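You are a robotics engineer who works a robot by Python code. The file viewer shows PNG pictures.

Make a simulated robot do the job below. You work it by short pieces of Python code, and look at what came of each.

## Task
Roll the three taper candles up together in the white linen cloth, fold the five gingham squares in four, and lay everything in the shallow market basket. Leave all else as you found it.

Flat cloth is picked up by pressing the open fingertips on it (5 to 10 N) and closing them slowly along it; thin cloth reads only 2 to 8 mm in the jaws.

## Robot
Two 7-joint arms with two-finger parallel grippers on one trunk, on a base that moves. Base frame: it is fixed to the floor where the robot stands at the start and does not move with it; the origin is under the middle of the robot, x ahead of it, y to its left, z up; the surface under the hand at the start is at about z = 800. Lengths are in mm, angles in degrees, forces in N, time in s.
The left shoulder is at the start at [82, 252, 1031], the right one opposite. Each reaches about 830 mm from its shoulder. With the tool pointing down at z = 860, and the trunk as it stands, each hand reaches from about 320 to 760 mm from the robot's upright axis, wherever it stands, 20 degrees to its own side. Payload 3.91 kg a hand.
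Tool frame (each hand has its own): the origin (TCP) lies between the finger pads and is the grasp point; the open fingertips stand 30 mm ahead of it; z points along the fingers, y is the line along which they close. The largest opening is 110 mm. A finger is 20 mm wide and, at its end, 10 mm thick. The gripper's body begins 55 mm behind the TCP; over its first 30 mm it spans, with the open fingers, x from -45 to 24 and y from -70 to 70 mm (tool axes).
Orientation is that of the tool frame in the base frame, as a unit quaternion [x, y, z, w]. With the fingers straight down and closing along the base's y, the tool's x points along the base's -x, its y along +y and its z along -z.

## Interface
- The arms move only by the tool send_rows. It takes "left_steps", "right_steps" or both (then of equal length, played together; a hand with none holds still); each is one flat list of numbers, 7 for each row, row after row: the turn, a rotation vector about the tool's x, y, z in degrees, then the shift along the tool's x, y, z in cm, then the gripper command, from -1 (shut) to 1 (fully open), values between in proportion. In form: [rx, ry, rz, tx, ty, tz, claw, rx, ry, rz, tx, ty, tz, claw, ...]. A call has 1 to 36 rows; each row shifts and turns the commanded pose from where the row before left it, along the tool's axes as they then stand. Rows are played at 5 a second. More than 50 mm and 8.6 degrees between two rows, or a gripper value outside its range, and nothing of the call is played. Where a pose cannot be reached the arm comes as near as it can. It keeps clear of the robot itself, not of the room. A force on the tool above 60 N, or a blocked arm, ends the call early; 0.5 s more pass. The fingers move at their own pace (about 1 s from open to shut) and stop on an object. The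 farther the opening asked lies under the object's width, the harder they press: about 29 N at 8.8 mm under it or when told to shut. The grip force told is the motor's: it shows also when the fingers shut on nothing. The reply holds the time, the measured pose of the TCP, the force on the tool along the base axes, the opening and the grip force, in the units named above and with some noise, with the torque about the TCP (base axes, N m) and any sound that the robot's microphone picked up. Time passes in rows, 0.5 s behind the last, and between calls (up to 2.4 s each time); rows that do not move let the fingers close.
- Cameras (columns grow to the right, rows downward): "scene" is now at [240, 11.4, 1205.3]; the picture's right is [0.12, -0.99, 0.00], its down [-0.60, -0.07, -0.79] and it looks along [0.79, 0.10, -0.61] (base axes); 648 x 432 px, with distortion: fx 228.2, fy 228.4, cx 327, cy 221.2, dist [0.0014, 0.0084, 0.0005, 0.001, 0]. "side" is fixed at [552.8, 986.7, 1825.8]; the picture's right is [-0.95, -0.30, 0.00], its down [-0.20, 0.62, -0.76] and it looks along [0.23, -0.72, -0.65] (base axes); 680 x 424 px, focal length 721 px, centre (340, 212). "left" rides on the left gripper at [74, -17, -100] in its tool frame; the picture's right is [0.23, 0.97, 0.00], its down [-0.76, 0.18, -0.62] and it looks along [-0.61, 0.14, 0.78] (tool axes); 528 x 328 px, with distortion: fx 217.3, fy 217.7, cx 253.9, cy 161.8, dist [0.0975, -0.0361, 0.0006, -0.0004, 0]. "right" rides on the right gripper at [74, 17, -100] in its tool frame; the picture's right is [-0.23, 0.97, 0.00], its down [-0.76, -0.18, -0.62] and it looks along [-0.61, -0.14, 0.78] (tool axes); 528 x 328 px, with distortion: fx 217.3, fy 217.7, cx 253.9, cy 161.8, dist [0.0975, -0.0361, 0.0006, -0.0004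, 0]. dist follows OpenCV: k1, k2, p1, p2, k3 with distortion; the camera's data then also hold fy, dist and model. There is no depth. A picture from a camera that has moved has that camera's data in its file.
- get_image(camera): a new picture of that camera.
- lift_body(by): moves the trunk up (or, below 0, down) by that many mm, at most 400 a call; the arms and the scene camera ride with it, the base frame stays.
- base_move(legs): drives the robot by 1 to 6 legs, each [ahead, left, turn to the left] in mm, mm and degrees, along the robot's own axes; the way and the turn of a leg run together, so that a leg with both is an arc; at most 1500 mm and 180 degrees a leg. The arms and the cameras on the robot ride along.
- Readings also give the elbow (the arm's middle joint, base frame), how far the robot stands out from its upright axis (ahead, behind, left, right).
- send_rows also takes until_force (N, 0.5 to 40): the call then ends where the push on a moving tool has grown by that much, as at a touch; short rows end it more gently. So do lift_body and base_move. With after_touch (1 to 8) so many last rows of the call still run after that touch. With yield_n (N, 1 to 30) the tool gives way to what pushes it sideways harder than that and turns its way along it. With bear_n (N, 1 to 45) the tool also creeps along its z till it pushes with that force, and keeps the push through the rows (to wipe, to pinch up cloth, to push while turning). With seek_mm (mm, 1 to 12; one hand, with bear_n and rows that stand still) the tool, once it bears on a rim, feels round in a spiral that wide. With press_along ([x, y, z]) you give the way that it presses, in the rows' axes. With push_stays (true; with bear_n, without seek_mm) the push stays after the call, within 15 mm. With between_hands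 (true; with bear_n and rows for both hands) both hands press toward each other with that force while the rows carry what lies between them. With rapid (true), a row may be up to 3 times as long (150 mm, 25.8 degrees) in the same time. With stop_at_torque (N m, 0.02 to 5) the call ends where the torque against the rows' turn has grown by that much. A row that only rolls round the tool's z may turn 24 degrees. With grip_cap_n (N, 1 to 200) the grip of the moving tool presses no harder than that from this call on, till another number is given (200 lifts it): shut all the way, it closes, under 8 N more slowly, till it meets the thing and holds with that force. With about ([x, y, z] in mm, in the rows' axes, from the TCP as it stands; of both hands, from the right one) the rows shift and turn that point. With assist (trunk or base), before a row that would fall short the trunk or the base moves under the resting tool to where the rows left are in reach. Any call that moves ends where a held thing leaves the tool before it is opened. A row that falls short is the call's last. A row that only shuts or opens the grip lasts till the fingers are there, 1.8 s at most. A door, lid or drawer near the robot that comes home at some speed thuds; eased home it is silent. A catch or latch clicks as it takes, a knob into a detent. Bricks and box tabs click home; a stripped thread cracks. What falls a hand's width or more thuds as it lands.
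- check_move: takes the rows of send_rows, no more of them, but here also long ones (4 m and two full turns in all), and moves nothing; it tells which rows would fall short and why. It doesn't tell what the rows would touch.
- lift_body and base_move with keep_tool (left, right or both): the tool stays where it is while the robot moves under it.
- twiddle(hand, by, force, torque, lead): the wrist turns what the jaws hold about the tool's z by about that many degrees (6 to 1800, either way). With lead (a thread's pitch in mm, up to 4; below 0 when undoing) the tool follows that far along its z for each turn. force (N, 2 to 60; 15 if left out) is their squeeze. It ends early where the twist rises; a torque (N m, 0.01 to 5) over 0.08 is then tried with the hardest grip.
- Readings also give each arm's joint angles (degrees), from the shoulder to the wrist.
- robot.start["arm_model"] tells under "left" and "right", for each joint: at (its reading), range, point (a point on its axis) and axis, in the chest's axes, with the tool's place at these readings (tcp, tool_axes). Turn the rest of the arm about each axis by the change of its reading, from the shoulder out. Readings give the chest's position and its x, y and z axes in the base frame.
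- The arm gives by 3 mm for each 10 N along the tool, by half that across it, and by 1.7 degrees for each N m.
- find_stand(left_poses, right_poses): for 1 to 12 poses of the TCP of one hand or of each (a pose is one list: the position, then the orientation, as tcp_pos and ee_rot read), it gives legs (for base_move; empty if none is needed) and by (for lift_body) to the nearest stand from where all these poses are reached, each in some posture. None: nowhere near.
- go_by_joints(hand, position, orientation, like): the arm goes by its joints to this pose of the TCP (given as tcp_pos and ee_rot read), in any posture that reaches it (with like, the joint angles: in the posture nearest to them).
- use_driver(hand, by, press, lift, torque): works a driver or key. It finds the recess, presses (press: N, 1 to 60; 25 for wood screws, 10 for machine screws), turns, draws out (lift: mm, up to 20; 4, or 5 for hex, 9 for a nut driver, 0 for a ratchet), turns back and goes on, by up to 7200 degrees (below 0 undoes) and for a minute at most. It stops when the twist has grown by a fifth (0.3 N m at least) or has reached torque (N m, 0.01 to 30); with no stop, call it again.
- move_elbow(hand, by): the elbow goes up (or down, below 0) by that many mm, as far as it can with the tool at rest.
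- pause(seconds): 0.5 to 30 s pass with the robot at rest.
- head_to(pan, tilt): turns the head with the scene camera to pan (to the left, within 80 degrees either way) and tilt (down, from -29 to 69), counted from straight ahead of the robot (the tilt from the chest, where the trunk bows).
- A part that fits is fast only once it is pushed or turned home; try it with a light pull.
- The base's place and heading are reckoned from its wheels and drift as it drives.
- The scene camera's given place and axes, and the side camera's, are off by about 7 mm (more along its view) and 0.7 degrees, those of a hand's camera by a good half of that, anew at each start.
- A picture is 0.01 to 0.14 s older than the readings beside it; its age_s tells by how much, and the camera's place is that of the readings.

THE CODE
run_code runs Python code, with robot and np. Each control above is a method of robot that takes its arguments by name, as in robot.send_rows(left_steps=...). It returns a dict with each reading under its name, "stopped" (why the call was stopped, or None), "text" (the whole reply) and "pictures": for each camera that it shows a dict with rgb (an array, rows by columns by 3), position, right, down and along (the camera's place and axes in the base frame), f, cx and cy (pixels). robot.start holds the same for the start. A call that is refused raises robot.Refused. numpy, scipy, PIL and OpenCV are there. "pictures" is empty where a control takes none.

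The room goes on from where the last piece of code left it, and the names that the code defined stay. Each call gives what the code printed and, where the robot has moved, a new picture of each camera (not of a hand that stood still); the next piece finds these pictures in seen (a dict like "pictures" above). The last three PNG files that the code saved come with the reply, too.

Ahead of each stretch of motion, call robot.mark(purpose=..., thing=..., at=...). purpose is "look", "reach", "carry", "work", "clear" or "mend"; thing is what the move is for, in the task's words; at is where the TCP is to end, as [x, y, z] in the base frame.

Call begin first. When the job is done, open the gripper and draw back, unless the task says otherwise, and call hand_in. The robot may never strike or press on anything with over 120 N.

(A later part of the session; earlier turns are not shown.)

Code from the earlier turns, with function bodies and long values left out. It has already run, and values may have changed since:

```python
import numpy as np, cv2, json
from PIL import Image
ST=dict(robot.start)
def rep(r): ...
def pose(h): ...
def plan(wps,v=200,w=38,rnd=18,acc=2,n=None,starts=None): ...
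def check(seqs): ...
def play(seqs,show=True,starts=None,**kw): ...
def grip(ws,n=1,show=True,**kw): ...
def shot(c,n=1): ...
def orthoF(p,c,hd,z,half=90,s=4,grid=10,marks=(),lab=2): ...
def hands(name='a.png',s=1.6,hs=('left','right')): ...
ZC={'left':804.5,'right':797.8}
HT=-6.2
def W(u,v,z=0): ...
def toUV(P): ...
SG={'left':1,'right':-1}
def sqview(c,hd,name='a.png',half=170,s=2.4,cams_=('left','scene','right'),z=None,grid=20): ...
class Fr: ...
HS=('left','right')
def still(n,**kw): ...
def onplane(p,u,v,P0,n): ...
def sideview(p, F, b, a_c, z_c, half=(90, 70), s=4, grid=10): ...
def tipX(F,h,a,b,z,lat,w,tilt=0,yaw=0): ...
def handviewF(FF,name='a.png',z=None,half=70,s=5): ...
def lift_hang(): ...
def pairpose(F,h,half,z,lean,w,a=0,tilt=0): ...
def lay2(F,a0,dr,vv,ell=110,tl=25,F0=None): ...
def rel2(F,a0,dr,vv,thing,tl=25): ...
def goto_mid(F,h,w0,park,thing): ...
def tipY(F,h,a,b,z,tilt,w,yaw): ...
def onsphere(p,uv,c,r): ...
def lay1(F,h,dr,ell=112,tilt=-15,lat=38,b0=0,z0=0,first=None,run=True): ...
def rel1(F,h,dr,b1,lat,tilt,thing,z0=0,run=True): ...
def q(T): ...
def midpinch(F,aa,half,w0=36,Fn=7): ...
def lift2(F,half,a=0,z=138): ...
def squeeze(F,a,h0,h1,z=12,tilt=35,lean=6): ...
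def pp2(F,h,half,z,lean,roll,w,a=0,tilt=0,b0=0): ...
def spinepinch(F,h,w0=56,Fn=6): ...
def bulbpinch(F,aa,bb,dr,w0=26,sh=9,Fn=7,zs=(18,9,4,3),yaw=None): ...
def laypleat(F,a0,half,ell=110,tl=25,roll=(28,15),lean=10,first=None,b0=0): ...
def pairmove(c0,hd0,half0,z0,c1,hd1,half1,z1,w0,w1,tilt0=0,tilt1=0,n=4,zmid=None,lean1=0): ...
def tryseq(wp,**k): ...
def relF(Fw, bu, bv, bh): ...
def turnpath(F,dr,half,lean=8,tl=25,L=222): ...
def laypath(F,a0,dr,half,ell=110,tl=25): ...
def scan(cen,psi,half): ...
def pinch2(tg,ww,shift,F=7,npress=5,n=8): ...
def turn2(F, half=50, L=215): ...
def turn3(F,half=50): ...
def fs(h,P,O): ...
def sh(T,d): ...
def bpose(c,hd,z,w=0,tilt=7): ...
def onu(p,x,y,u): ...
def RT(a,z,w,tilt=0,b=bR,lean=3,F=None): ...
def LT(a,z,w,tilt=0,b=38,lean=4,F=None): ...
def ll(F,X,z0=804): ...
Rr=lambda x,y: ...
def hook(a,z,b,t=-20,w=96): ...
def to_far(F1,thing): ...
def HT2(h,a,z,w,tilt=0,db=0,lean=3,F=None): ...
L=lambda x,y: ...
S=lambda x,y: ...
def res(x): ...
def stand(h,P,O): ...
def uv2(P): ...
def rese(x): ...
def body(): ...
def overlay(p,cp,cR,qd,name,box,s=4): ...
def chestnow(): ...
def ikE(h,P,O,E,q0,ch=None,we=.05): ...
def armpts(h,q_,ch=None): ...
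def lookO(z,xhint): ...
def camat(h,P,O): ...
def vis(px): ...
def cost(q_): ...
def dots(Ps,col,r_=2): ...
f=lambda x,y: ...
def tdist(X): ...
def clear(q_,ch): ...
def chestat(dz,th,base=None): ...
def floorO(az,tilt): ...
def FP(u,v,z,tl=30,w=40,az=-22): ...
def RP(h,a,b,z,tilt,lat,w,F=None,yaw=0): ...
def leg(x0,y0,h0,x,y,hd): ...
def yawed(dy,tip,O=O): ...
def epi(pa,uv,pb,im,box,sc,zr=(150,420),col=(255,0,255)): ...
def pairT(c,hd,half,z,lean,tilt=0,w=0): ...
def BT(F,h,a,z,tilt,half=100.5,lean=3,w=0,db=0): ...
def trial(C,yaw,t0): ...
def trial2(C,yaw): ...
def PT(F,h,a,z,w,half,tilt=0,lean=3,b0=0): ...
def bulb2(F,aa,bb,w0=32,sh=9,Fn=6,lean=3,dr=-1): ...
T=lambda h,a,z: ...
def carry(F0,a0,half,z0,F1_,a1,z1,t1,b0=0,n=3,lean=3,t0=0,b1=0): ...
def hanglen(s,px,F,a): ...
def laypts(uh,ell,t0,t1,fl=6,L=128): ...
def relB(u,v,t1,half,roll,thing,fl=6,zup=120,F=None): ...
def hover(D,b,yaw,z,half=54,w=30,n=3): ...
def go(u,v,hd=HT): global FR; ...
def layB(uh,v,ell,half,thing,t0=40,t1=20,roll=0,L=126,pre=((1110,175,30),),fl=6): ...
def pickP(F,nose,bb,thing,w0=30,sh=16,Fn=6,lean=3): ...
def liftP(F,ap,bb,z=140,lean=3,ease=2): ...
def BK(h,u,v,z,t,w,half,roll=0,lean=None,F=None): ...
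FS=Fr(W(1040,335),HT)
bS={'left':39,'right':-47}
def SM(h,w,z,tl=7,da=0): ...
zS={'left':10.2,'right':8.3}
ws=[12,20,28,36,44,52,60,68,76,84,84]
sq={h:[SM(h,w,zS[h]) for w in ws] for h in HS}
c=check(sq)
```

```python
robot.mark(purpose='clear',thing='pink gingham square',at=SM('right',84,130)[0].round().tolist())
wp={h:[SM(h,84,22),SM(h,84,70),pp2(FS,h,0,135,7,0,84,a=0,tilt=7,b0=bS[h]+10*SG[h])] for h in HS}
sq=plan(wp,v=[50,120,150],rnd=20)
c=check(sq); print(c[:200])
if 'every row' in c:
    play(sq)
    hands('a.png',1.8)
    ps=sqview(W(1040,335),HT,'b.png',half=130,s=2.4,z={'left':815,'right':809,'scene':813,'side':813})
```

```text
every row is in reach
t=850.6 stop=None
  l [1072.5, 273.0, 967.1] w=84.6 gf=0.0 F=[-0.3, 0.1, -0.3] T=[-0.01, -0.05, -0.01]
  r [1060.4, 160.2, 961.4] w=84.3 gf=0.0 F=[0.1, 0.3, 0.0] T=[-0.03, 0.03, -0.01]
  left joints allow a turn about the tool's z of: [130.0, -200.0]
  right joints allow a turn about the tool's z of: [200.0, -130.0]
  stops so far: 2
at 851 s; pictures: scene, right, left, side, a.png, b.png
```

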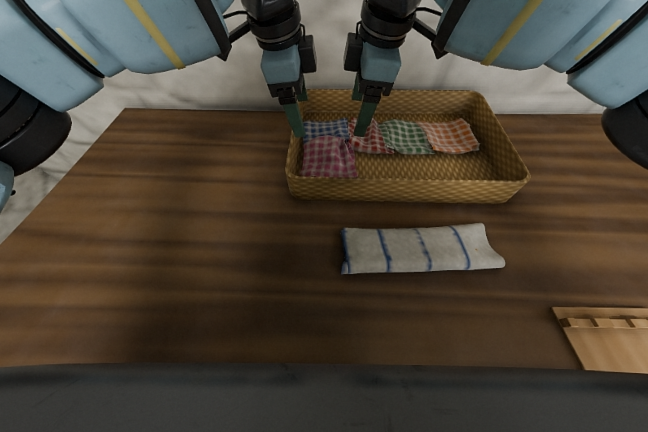

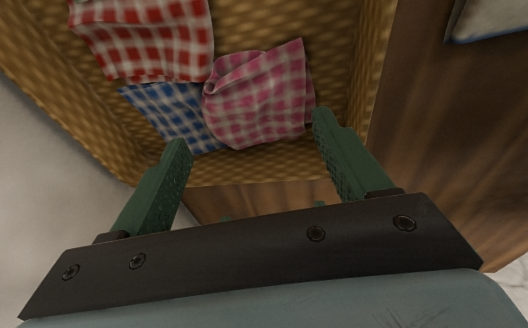

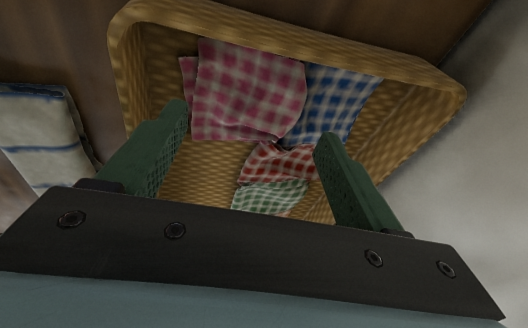

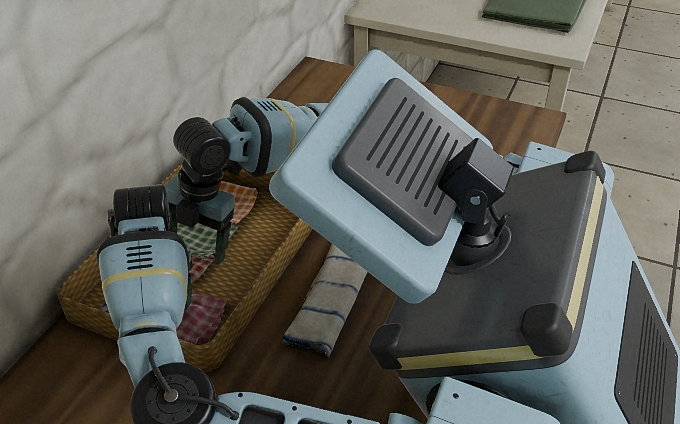

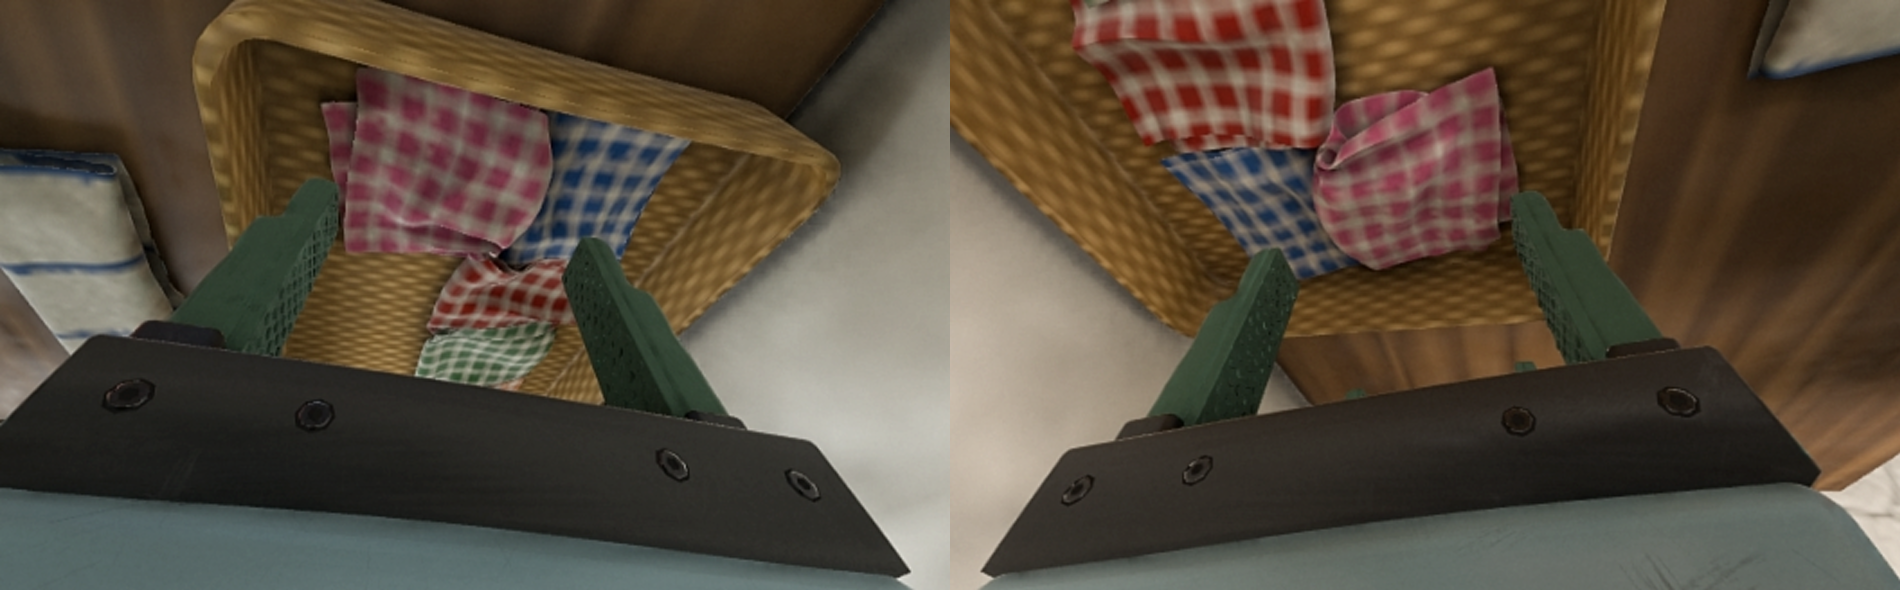

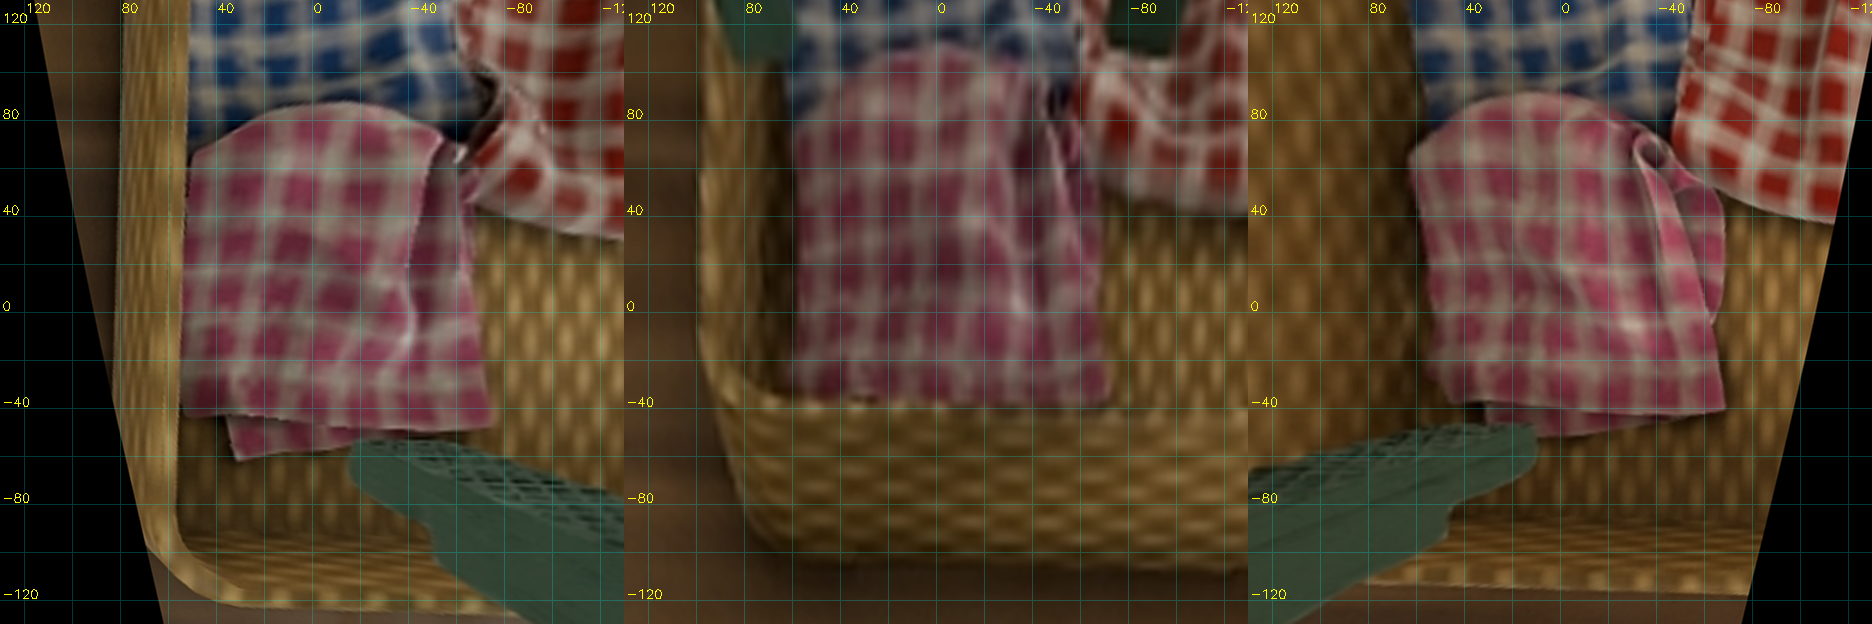

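```python
pl=shot('left',6); pr=shot('right',6); psn=shot('scene',6)
print(toUV(pl['position']).round(),pl['position'][2],toUV(pr['position']).round(),pr['position'][2],toUV(psn['position']).round(),psn['position'][2])
def sweep(pa,pb,c,hd,za,zb,zs,half=110,s=1.5,win=13):
    best=None; sc=[]
    for z in zs:
        A=orthoF(pa,c,hd,za+z,half,s,0).astype(np.float32); B=orthoF(pb,c,hd,zb+z,half,s,0).astype(np.float32)
        def f(I):
            I=I+8; g=np.stack([np.log(I[...,0]/I[...,1]),np.log(I[...,2]/I[...,1])],-1); return cv2.GaussianBlur(g,(0,0),1.5)
        A=f(A);B=f(B)
        G=lambda x: cv2.GaussianBlur(x,(0,0),win)
        A=A-G(A);B=B-G(B)
        n=G((A*B).sum(-1))/np.sqrt(G((A*A).sum(-1))*G((B*B).sum(-1))+1e-9); sc.append(n)
    sc=np.array(sc); return np.array(zs)[sc.argmax(0)],sc.max(0)
Z,S=sweep(pl,pr,W(1060,335),HT,ZC['left'],ZC['right'],np.arange(0,50,1.0))
np.set_printoptions(linewidth=220)
print('b:',(110-np.arange(15,330,22)/1.5).round())
for i in range(0,330,18): print(round(110-i/1.5),' '.join('%3d'%Z[i,j] if S[i,j]>.45 else '  .' for j in range(15,330,22)))
def crop(p,x0,y0,x1,y1,s): return cv2.resize(np.clip(p['rgb'][y0:y1,x0:x1]*1.4,0,255).astype(np.uint8),None,fx=s,fy=s,interpolation=cv2.INTER_CUBIC)
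Image.fromarray(np.hstack([crop(pl,165,20,345,180,5),crop(pr,160,10,340,170,5)])).save('a.png')
Image.fromarray(crop(psn,280,95,500,195,7)).save('b.png')
```

```text
[1010.  469.] 1047.0495514075878 [1005.  188.] 1042.618231804852 [633. 329.] 1202.5155278374216
b: [ 100.   85.   71.   56.   41.   27.   12.   -3.  -17.  -32.  -47.  -61.  -76.  -91. -105.]
110   .  34  22  22   9  10  12  29  30  17   .  11  46  12  46
98   .   .  21  21  26  26  27  29  30   .  16  12  46  46  45
86   .   .  18  19  26  26  27  28  29   .   .  46  46   .  32
74   .   .  14  15  25  25  40  26  28   .   .  46   .   .  32
62   .   .  14  14  25  40  40   0   2  23   .   .   .   .  32
50   .   .  14   .   .  27  30   0   2   .   .   .  33  33  33
38   .   .  19   .   .   8  10   0   0  24   .   .   .   9   8
26   .   .  17  18   .   7  26   .   0   .   0   0  10   8   8
14  40   .  15  15   .   .  10  13  15   .   .   .  10   7   7
2  40   .  13  13   .   .   .  12  14  35   .   .  10   8   .
-10   .   .  12  11  11   .   .   .   6  33   .   .  11   .   .
-22  46   .  10  10  10  11   .   0   3   .   .   .  14   .   .
-34  45   .   .  10  10   .   .   .   .   .  28  14  15   .   .
-46   .   .   .   .   .   .   .   .   .   .  28  14  15   .   .
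-58   .   .   .   .   .   .   .   .   .  43  29  15  15   .   .
-70   .   .   .   .   .   .   .   .   .  29  30   .   .   .   .
-82   .   .   .   .   .   .   .   .   .   .   .   .   .   .   .
-94   .   .   .   .   .   .   .   .   .   .   .   .   .   .   .
-106   .   .   .   .   .   .   .   .   .   .   .   .   .   .   .
at 851 s; pictures: a.png, b.png
```

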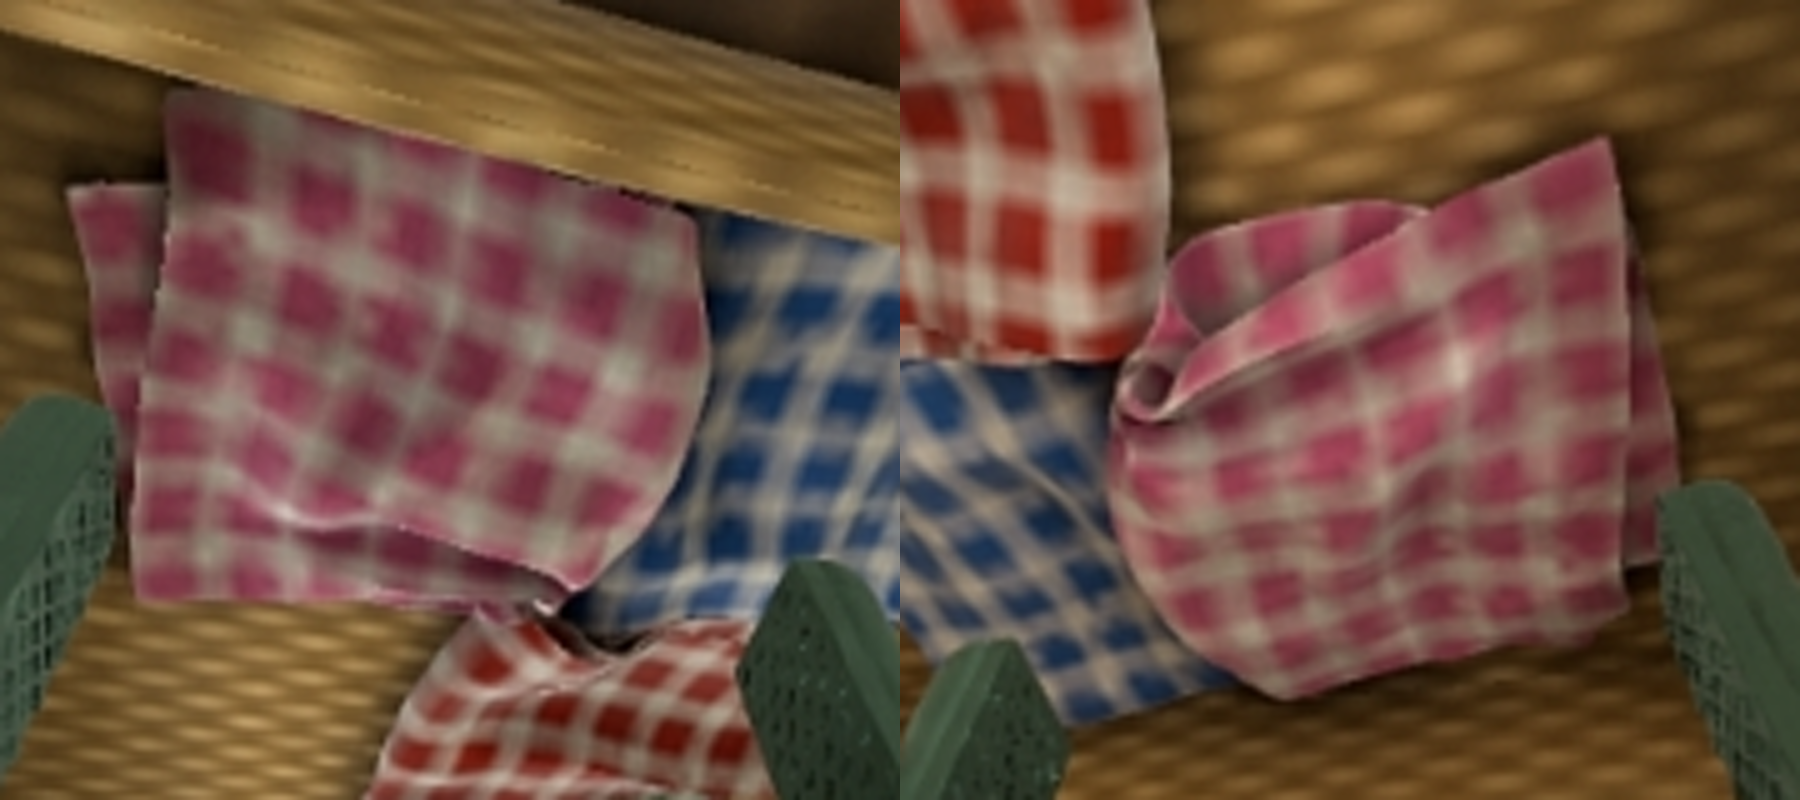

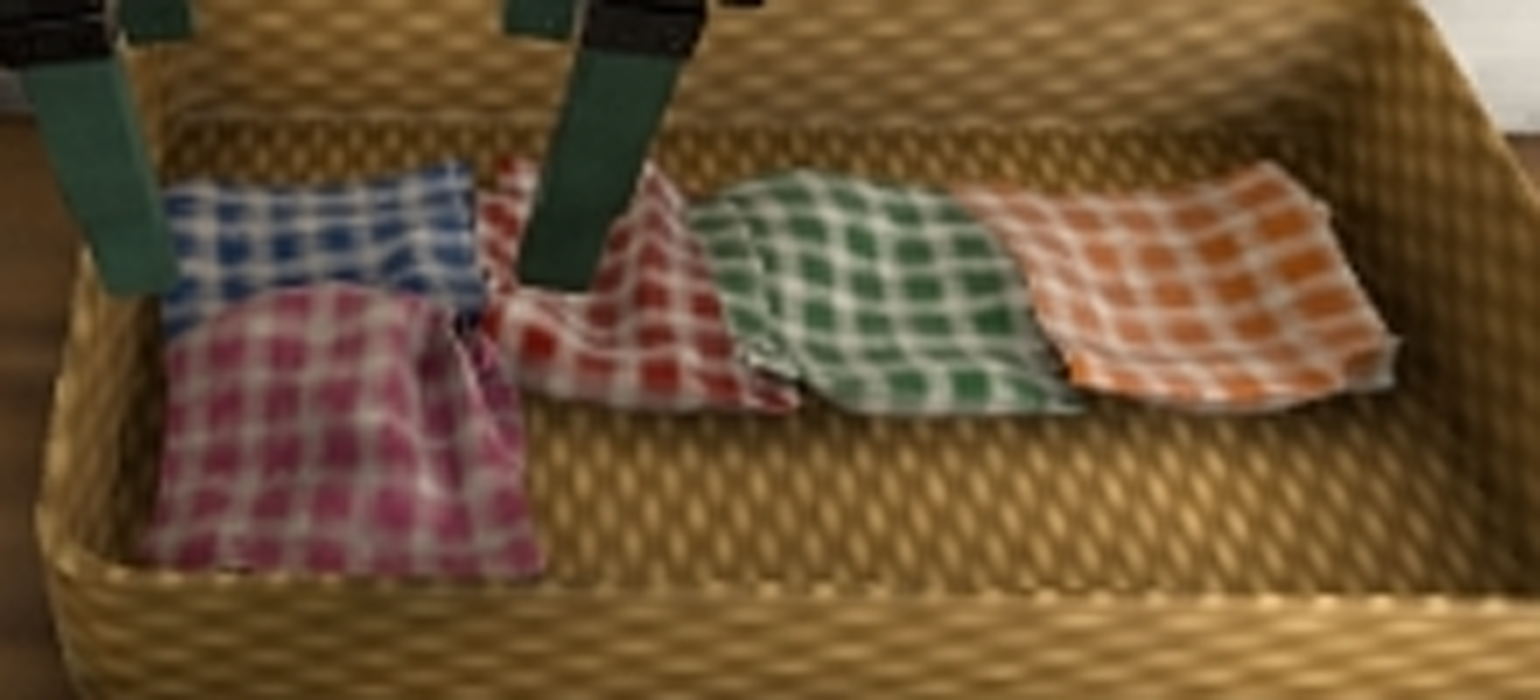

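```python
psn=shot('scene',6); psd=shot('side',6)
Image.fromarray(np.vstack([orthoF(psn,W(830,160),HT,815,(100,200),4,20,lab=1),orthoF(psd,W(830,160),HT,815,(100,200),4,20,lab=1)])).save('a.png')
Image.fromarray(np.hstack([crop(psn,325,200,525,300,5),crop(psd,260,240,400,365,4)])).save('b.png')
for h in HS:
    p=shot(h,6)
    if h=='left': L_=crop(p,0,60,160,230,5)
    else: R_=crop(p,400,0,528,170,5)
Image.fromarray(np.hstack([L_,R_])).save('c.png')
```

```text
at 851 s; pictures: a.png, b.png, c.png
```

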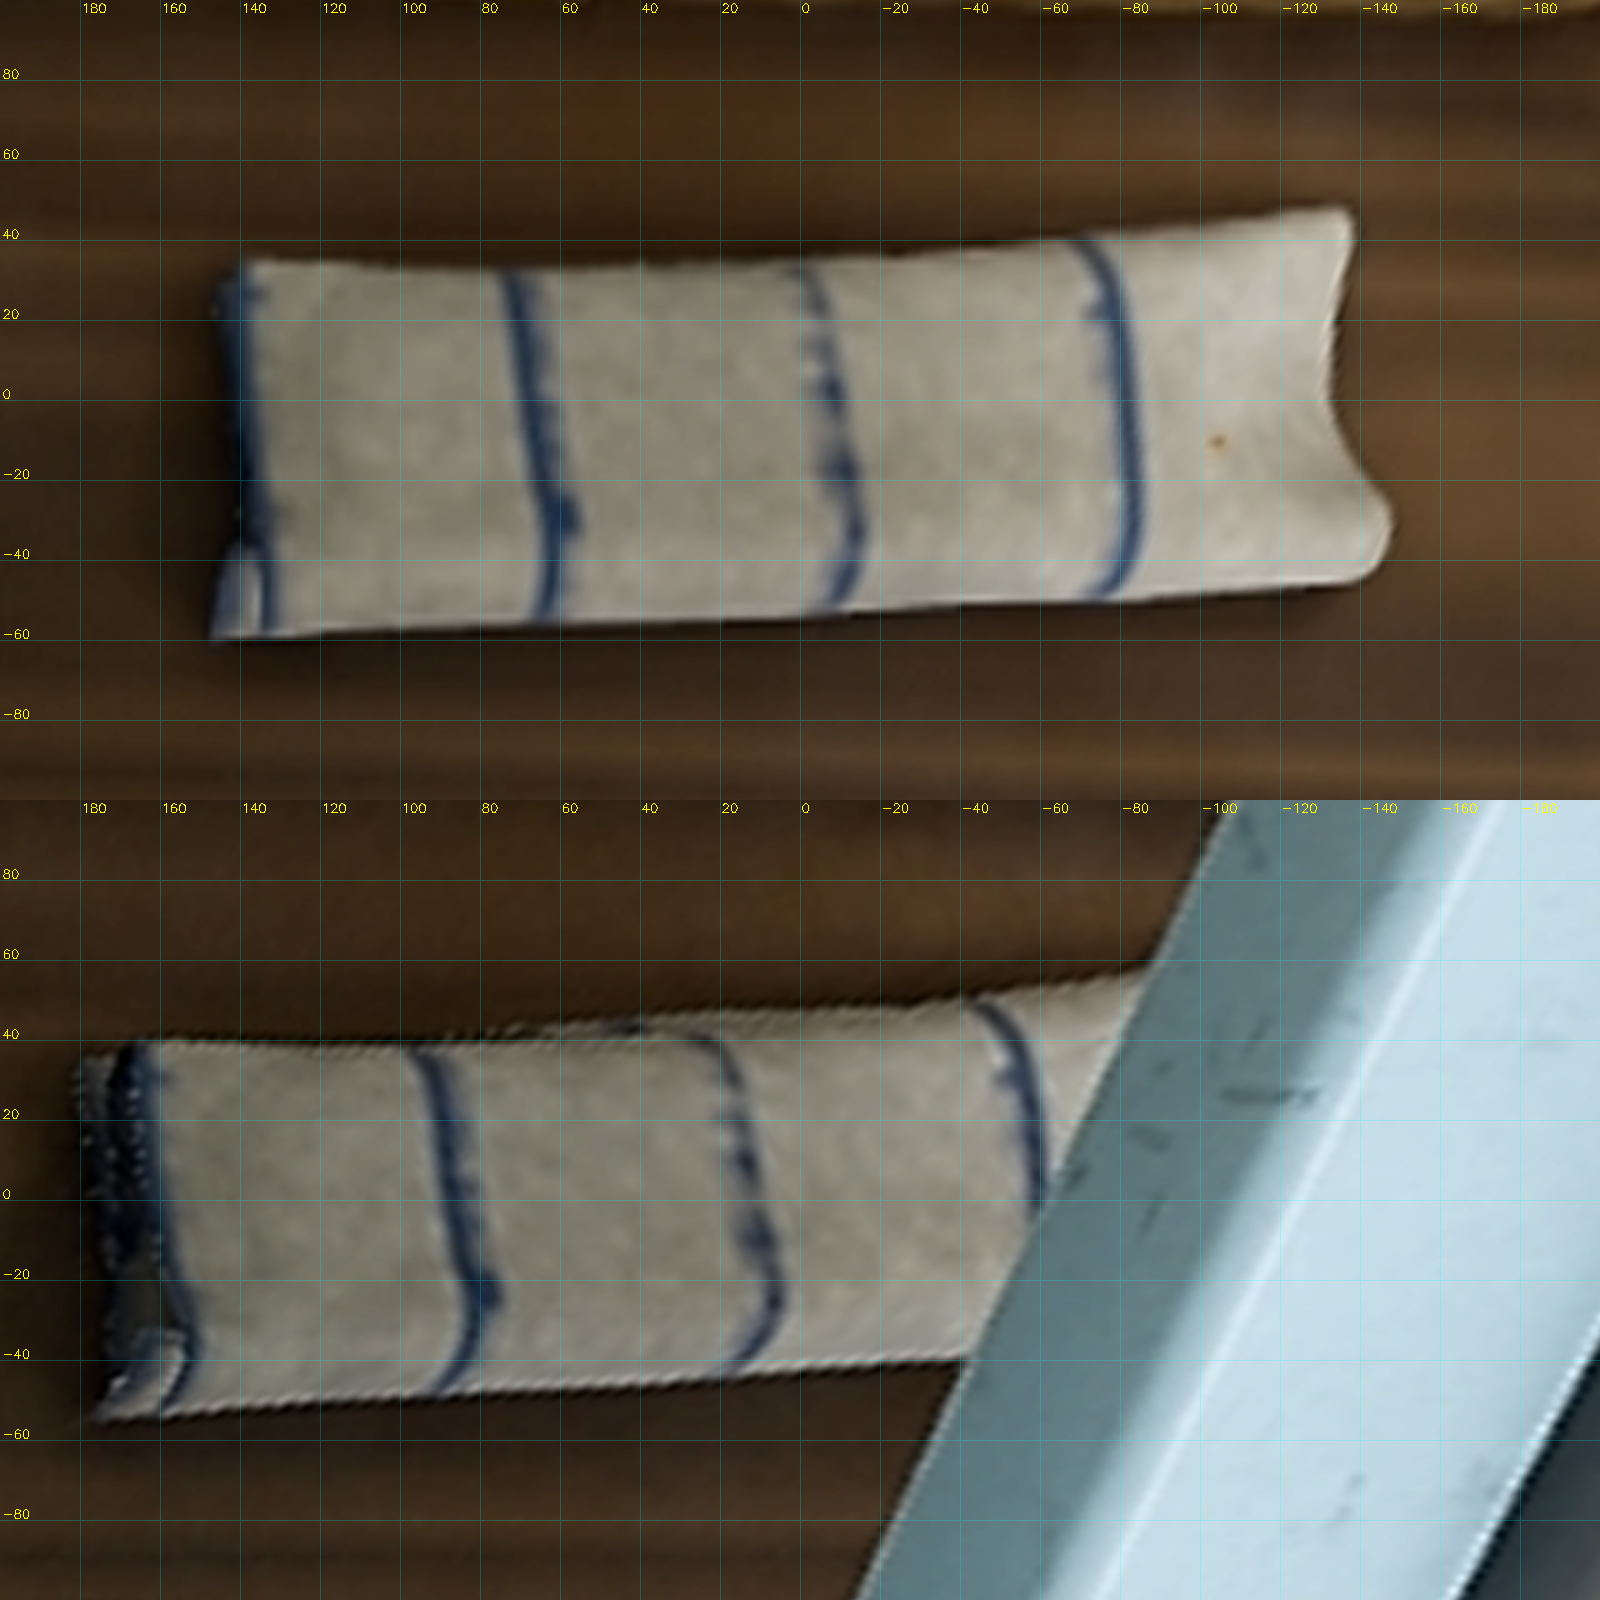

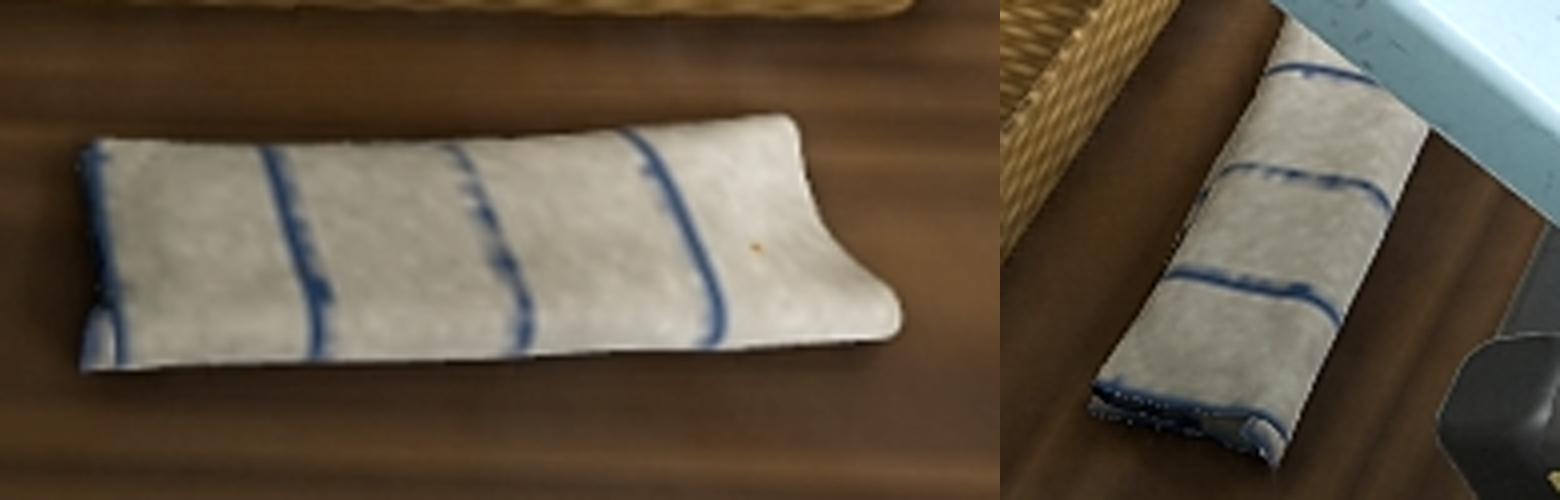

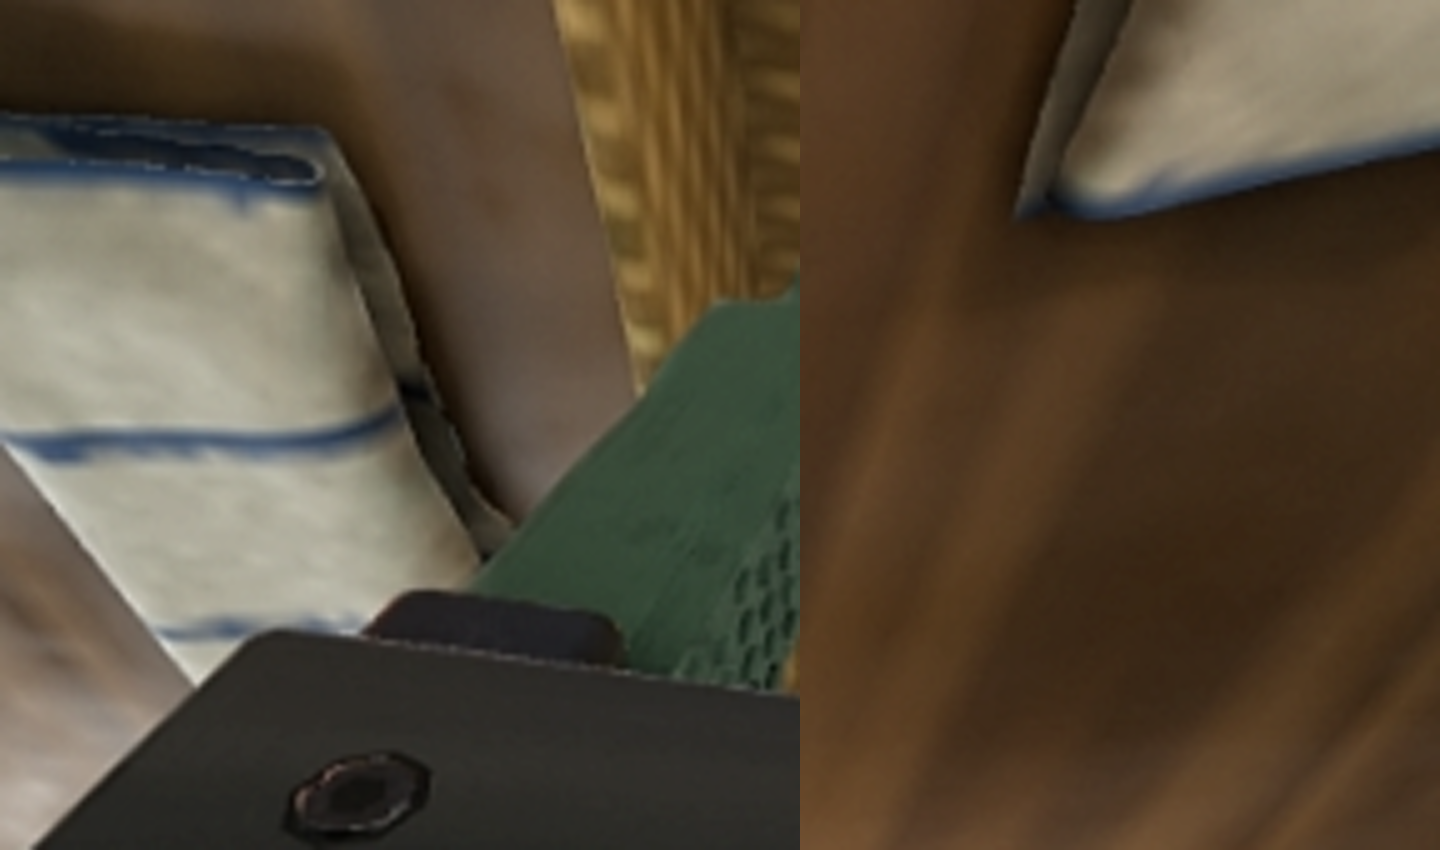

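```python
import os
print(sorted(os.listdir('.'))[:80])
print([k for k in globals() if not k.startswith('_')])
p0=robot.start['pictures']
Image.fromarray(np.hstack([cv2.resize(p0['scene']['rgb'],None,fx=1.5,fy=1.5,interpolation=cv2.INTER_CUBIC),cv2.resize(p0['side']['rgb'],(int(680*648/424),648),interpolation=cv2.INTER_CUBIC)[:,:1000]])).save('a.png')
```

```text
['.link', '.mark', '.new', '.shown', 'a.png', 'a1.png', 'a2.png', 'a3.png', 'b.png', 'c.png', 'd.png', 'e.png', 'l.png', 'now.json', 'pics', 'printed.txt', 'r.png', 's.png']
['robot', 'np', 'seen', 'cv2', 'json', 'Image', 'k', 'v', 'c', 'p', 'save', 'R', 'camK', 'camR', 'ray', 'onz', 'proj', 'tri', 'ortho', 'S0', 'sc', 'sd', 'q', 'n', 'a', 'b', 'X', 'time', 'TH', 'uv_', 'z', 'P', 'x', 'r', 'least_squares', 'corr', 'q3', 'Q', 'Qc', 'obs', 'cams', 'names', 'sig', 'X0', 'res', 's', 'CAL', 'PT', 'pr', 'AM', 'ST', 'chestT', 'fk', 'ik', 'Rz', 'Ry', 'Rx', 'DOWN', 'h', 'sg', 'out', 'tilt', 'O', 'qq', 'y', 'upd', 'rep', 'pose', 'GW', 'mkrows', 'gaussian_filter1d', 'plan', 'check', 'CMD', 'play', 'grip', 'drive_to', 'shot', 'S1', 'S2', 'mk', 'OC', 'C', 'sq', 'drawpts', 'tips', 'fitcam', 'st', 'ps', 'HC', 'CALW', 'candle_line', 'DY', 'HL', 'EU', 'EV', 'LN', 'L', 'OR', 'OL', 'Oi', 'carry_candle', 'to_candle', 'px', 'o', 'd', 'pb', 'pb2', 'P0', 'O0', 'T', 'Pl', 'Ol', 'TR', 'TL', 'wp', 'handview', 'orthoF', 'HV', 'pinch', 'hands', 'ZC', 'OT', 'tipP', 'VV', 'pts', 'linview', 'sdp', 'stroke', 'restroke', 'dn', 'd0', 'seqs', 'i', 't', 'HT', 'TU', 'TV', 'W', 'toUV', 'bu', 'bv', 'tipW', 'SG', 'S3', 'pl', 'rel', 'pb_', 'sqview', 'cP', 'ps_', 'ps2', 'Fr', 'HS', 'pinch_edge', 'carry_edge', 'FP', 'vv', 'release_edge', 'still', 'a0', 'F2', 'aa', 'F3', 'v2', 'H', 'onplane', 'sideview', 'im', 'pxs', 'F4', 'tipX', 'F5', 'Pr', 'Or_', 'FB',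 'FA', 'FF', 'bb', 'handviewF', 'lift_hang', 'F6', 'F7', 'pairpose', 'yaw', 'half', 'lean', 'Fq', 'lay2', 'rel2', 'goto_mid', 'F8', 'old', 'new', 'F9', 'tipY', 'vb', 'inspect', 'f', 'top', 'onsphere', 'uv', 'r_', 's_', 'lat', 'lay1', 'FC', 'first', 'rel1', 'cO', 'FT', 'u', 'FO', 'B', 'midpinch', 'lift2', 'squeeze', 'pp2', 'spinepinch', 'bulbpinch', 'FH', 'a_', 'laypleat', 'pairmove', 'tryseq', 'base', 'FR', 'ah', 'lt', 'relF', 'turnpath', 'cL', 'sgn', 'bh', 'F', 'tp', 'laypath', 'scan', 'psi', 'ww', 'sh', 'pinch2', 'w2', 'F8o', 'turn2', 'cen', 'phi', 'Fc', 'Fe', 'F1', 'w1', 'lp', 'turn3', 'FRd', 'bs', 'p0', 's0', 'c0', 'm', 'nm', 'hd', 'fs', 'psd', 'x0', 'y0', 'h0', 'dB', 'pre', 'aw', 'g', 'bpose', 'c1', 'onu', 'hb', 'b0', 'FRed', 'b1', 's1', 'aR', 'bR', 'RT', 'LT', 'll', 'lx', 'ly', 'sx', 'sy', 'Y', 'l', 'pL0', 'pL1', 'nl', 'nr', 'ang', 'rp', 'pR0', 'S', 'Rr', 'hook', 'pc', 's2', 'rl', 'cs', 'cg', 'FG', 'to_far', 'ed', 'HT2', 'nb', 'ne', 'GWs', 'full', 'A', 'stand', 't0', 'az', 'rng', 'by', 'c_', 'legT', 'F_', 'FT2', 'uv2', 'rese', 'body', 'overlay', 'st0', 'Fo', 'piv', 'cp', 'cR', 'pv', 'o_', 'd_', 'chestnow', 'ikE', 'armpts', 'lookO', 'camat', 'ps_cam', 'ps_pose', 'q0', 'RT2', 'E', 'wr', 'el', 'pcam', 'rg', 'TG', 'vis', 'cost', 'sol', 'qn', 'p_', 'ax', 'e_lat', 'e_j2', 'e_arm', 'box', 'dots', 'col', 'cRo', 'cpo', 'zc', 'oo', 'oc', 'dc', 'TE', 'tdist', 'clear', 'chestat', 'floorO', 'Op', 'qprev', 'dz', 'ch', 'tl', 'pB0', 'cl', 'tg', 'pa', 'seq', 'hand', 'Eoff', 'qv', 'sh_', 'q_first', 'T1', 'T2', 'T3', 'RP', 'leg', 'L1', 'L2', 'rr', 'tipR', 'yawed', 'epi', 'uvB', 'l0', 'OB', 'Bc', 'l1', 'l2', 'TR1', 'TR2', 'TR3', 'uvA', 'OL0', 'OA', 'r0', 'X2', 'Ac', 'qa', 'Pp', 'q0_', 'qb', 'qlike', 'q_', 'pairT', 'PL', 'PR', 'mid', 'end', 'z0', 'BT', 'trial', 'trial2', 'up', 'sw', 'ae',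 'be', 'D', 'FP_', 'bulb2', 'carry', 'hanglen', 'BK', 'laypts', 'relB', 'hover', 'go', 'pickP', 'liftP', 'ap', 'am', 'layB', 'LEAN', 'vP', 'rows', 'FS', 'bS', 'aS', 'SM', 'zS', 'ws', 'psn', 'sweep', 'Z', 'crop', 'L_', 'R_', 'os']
at 851 s; pictures: a.png
```

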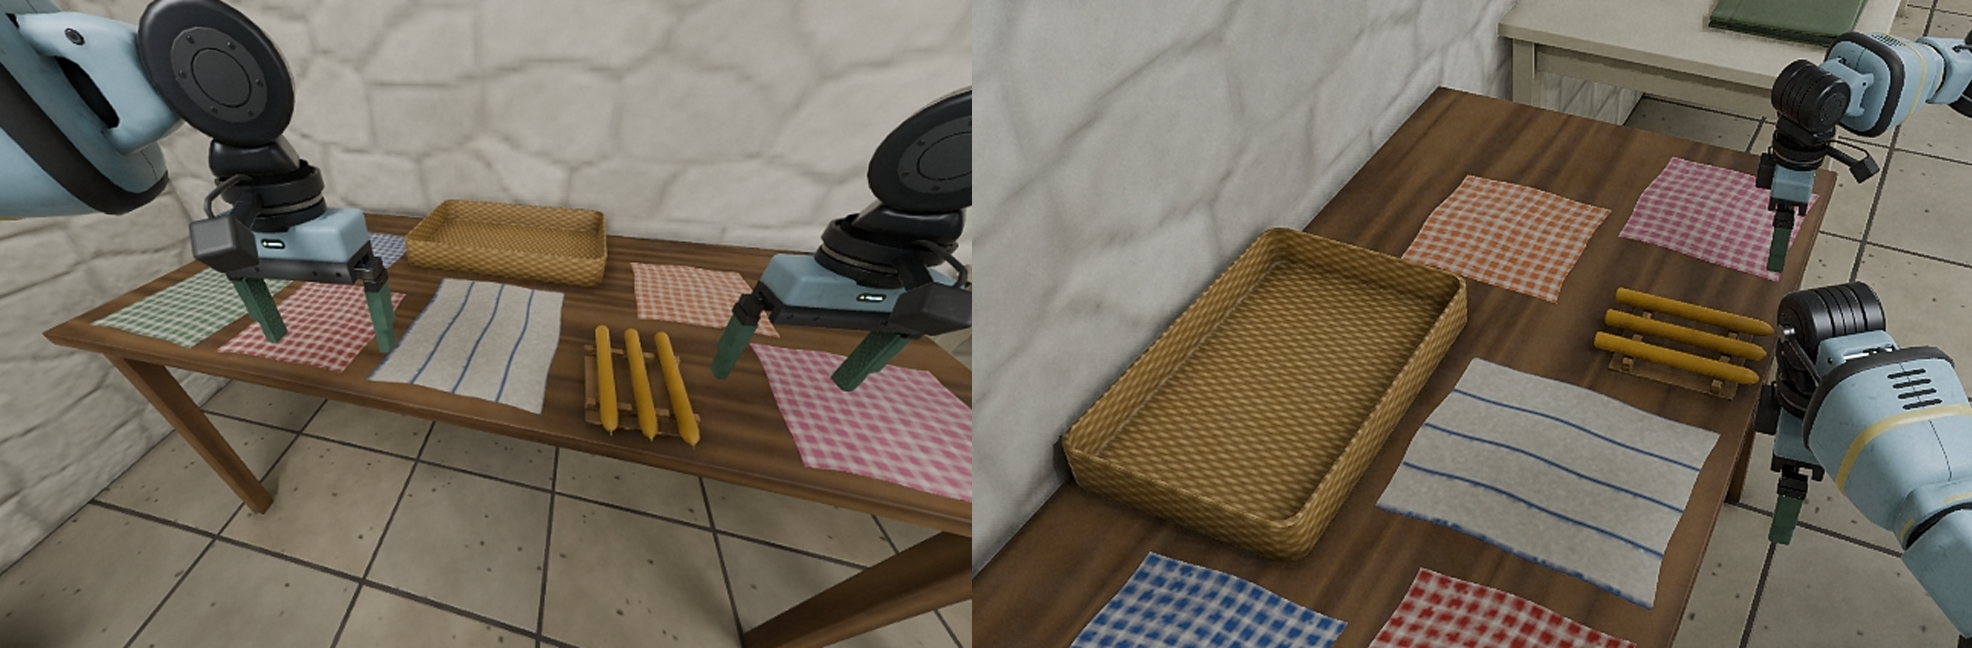

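```python
print(ST['time'],ST['robot x, y, heading'],[ (pose(h)[0]+pose(h)[1][:,2]*30)[2]-ZC[h] for h in HS])
robot.mark(purpose='reach',thing='linen roll with the candles',at=W(822,90,835).round().tolist())
r=go(415,135); rep(r)
psn=shot('scene',6)
Image.fromarray(orthoF(psn,W(830,160),HT,815,(100,200),4,20,lab=1)).save('a.png')
Image.fromarray(np.vstack([orthoF(psn,W(1090,180),HT,809,(190,290),2.4,20,lab=2),orthoF(psn,W(1090,180),HT,876,(190,290),2.4,20,lab=2)])).save('b.png')
```

```text
850.6 [453.0, 280.0, -6.4] [np.float64(132.98811997416215), np.float64(133.9772071656041)]
t=853.0 stop=None
  l [1047.3, 88.7, 967.3] w=84.6 gf=0.1 F=[-0.9, 0.6, -0.4] T=[-0.09, -0.14, 0.0]
  r [1035.8, -24.0, 960.8] w=84.3 gf=0.1 F=[0.0, 0.0, 0.1] T=[0.01, 0.01, -0.01]
  stops so far: 2
[421.2, 95.1, -6.3] [680.0, 310.0, 400.0, 380.0]
[408. 140.] -6.3
t=853.0 stop=None
  l [1047.3, 88.7, 967.3] w=84.6 gf=0.1 F=[-0.9, 0.6, -0.4] T=[-0.09, -0.14, 0.0]
  r [1035.8, -24.0, 960.8] w=84.3 gf=0.1 F=[0.0, 0.0, 0.1] T=[0.01, 0.01, -0.01]
  stops so far: 2
at 853 s; pictures: scene, right, left, side, a.png, b.png
```

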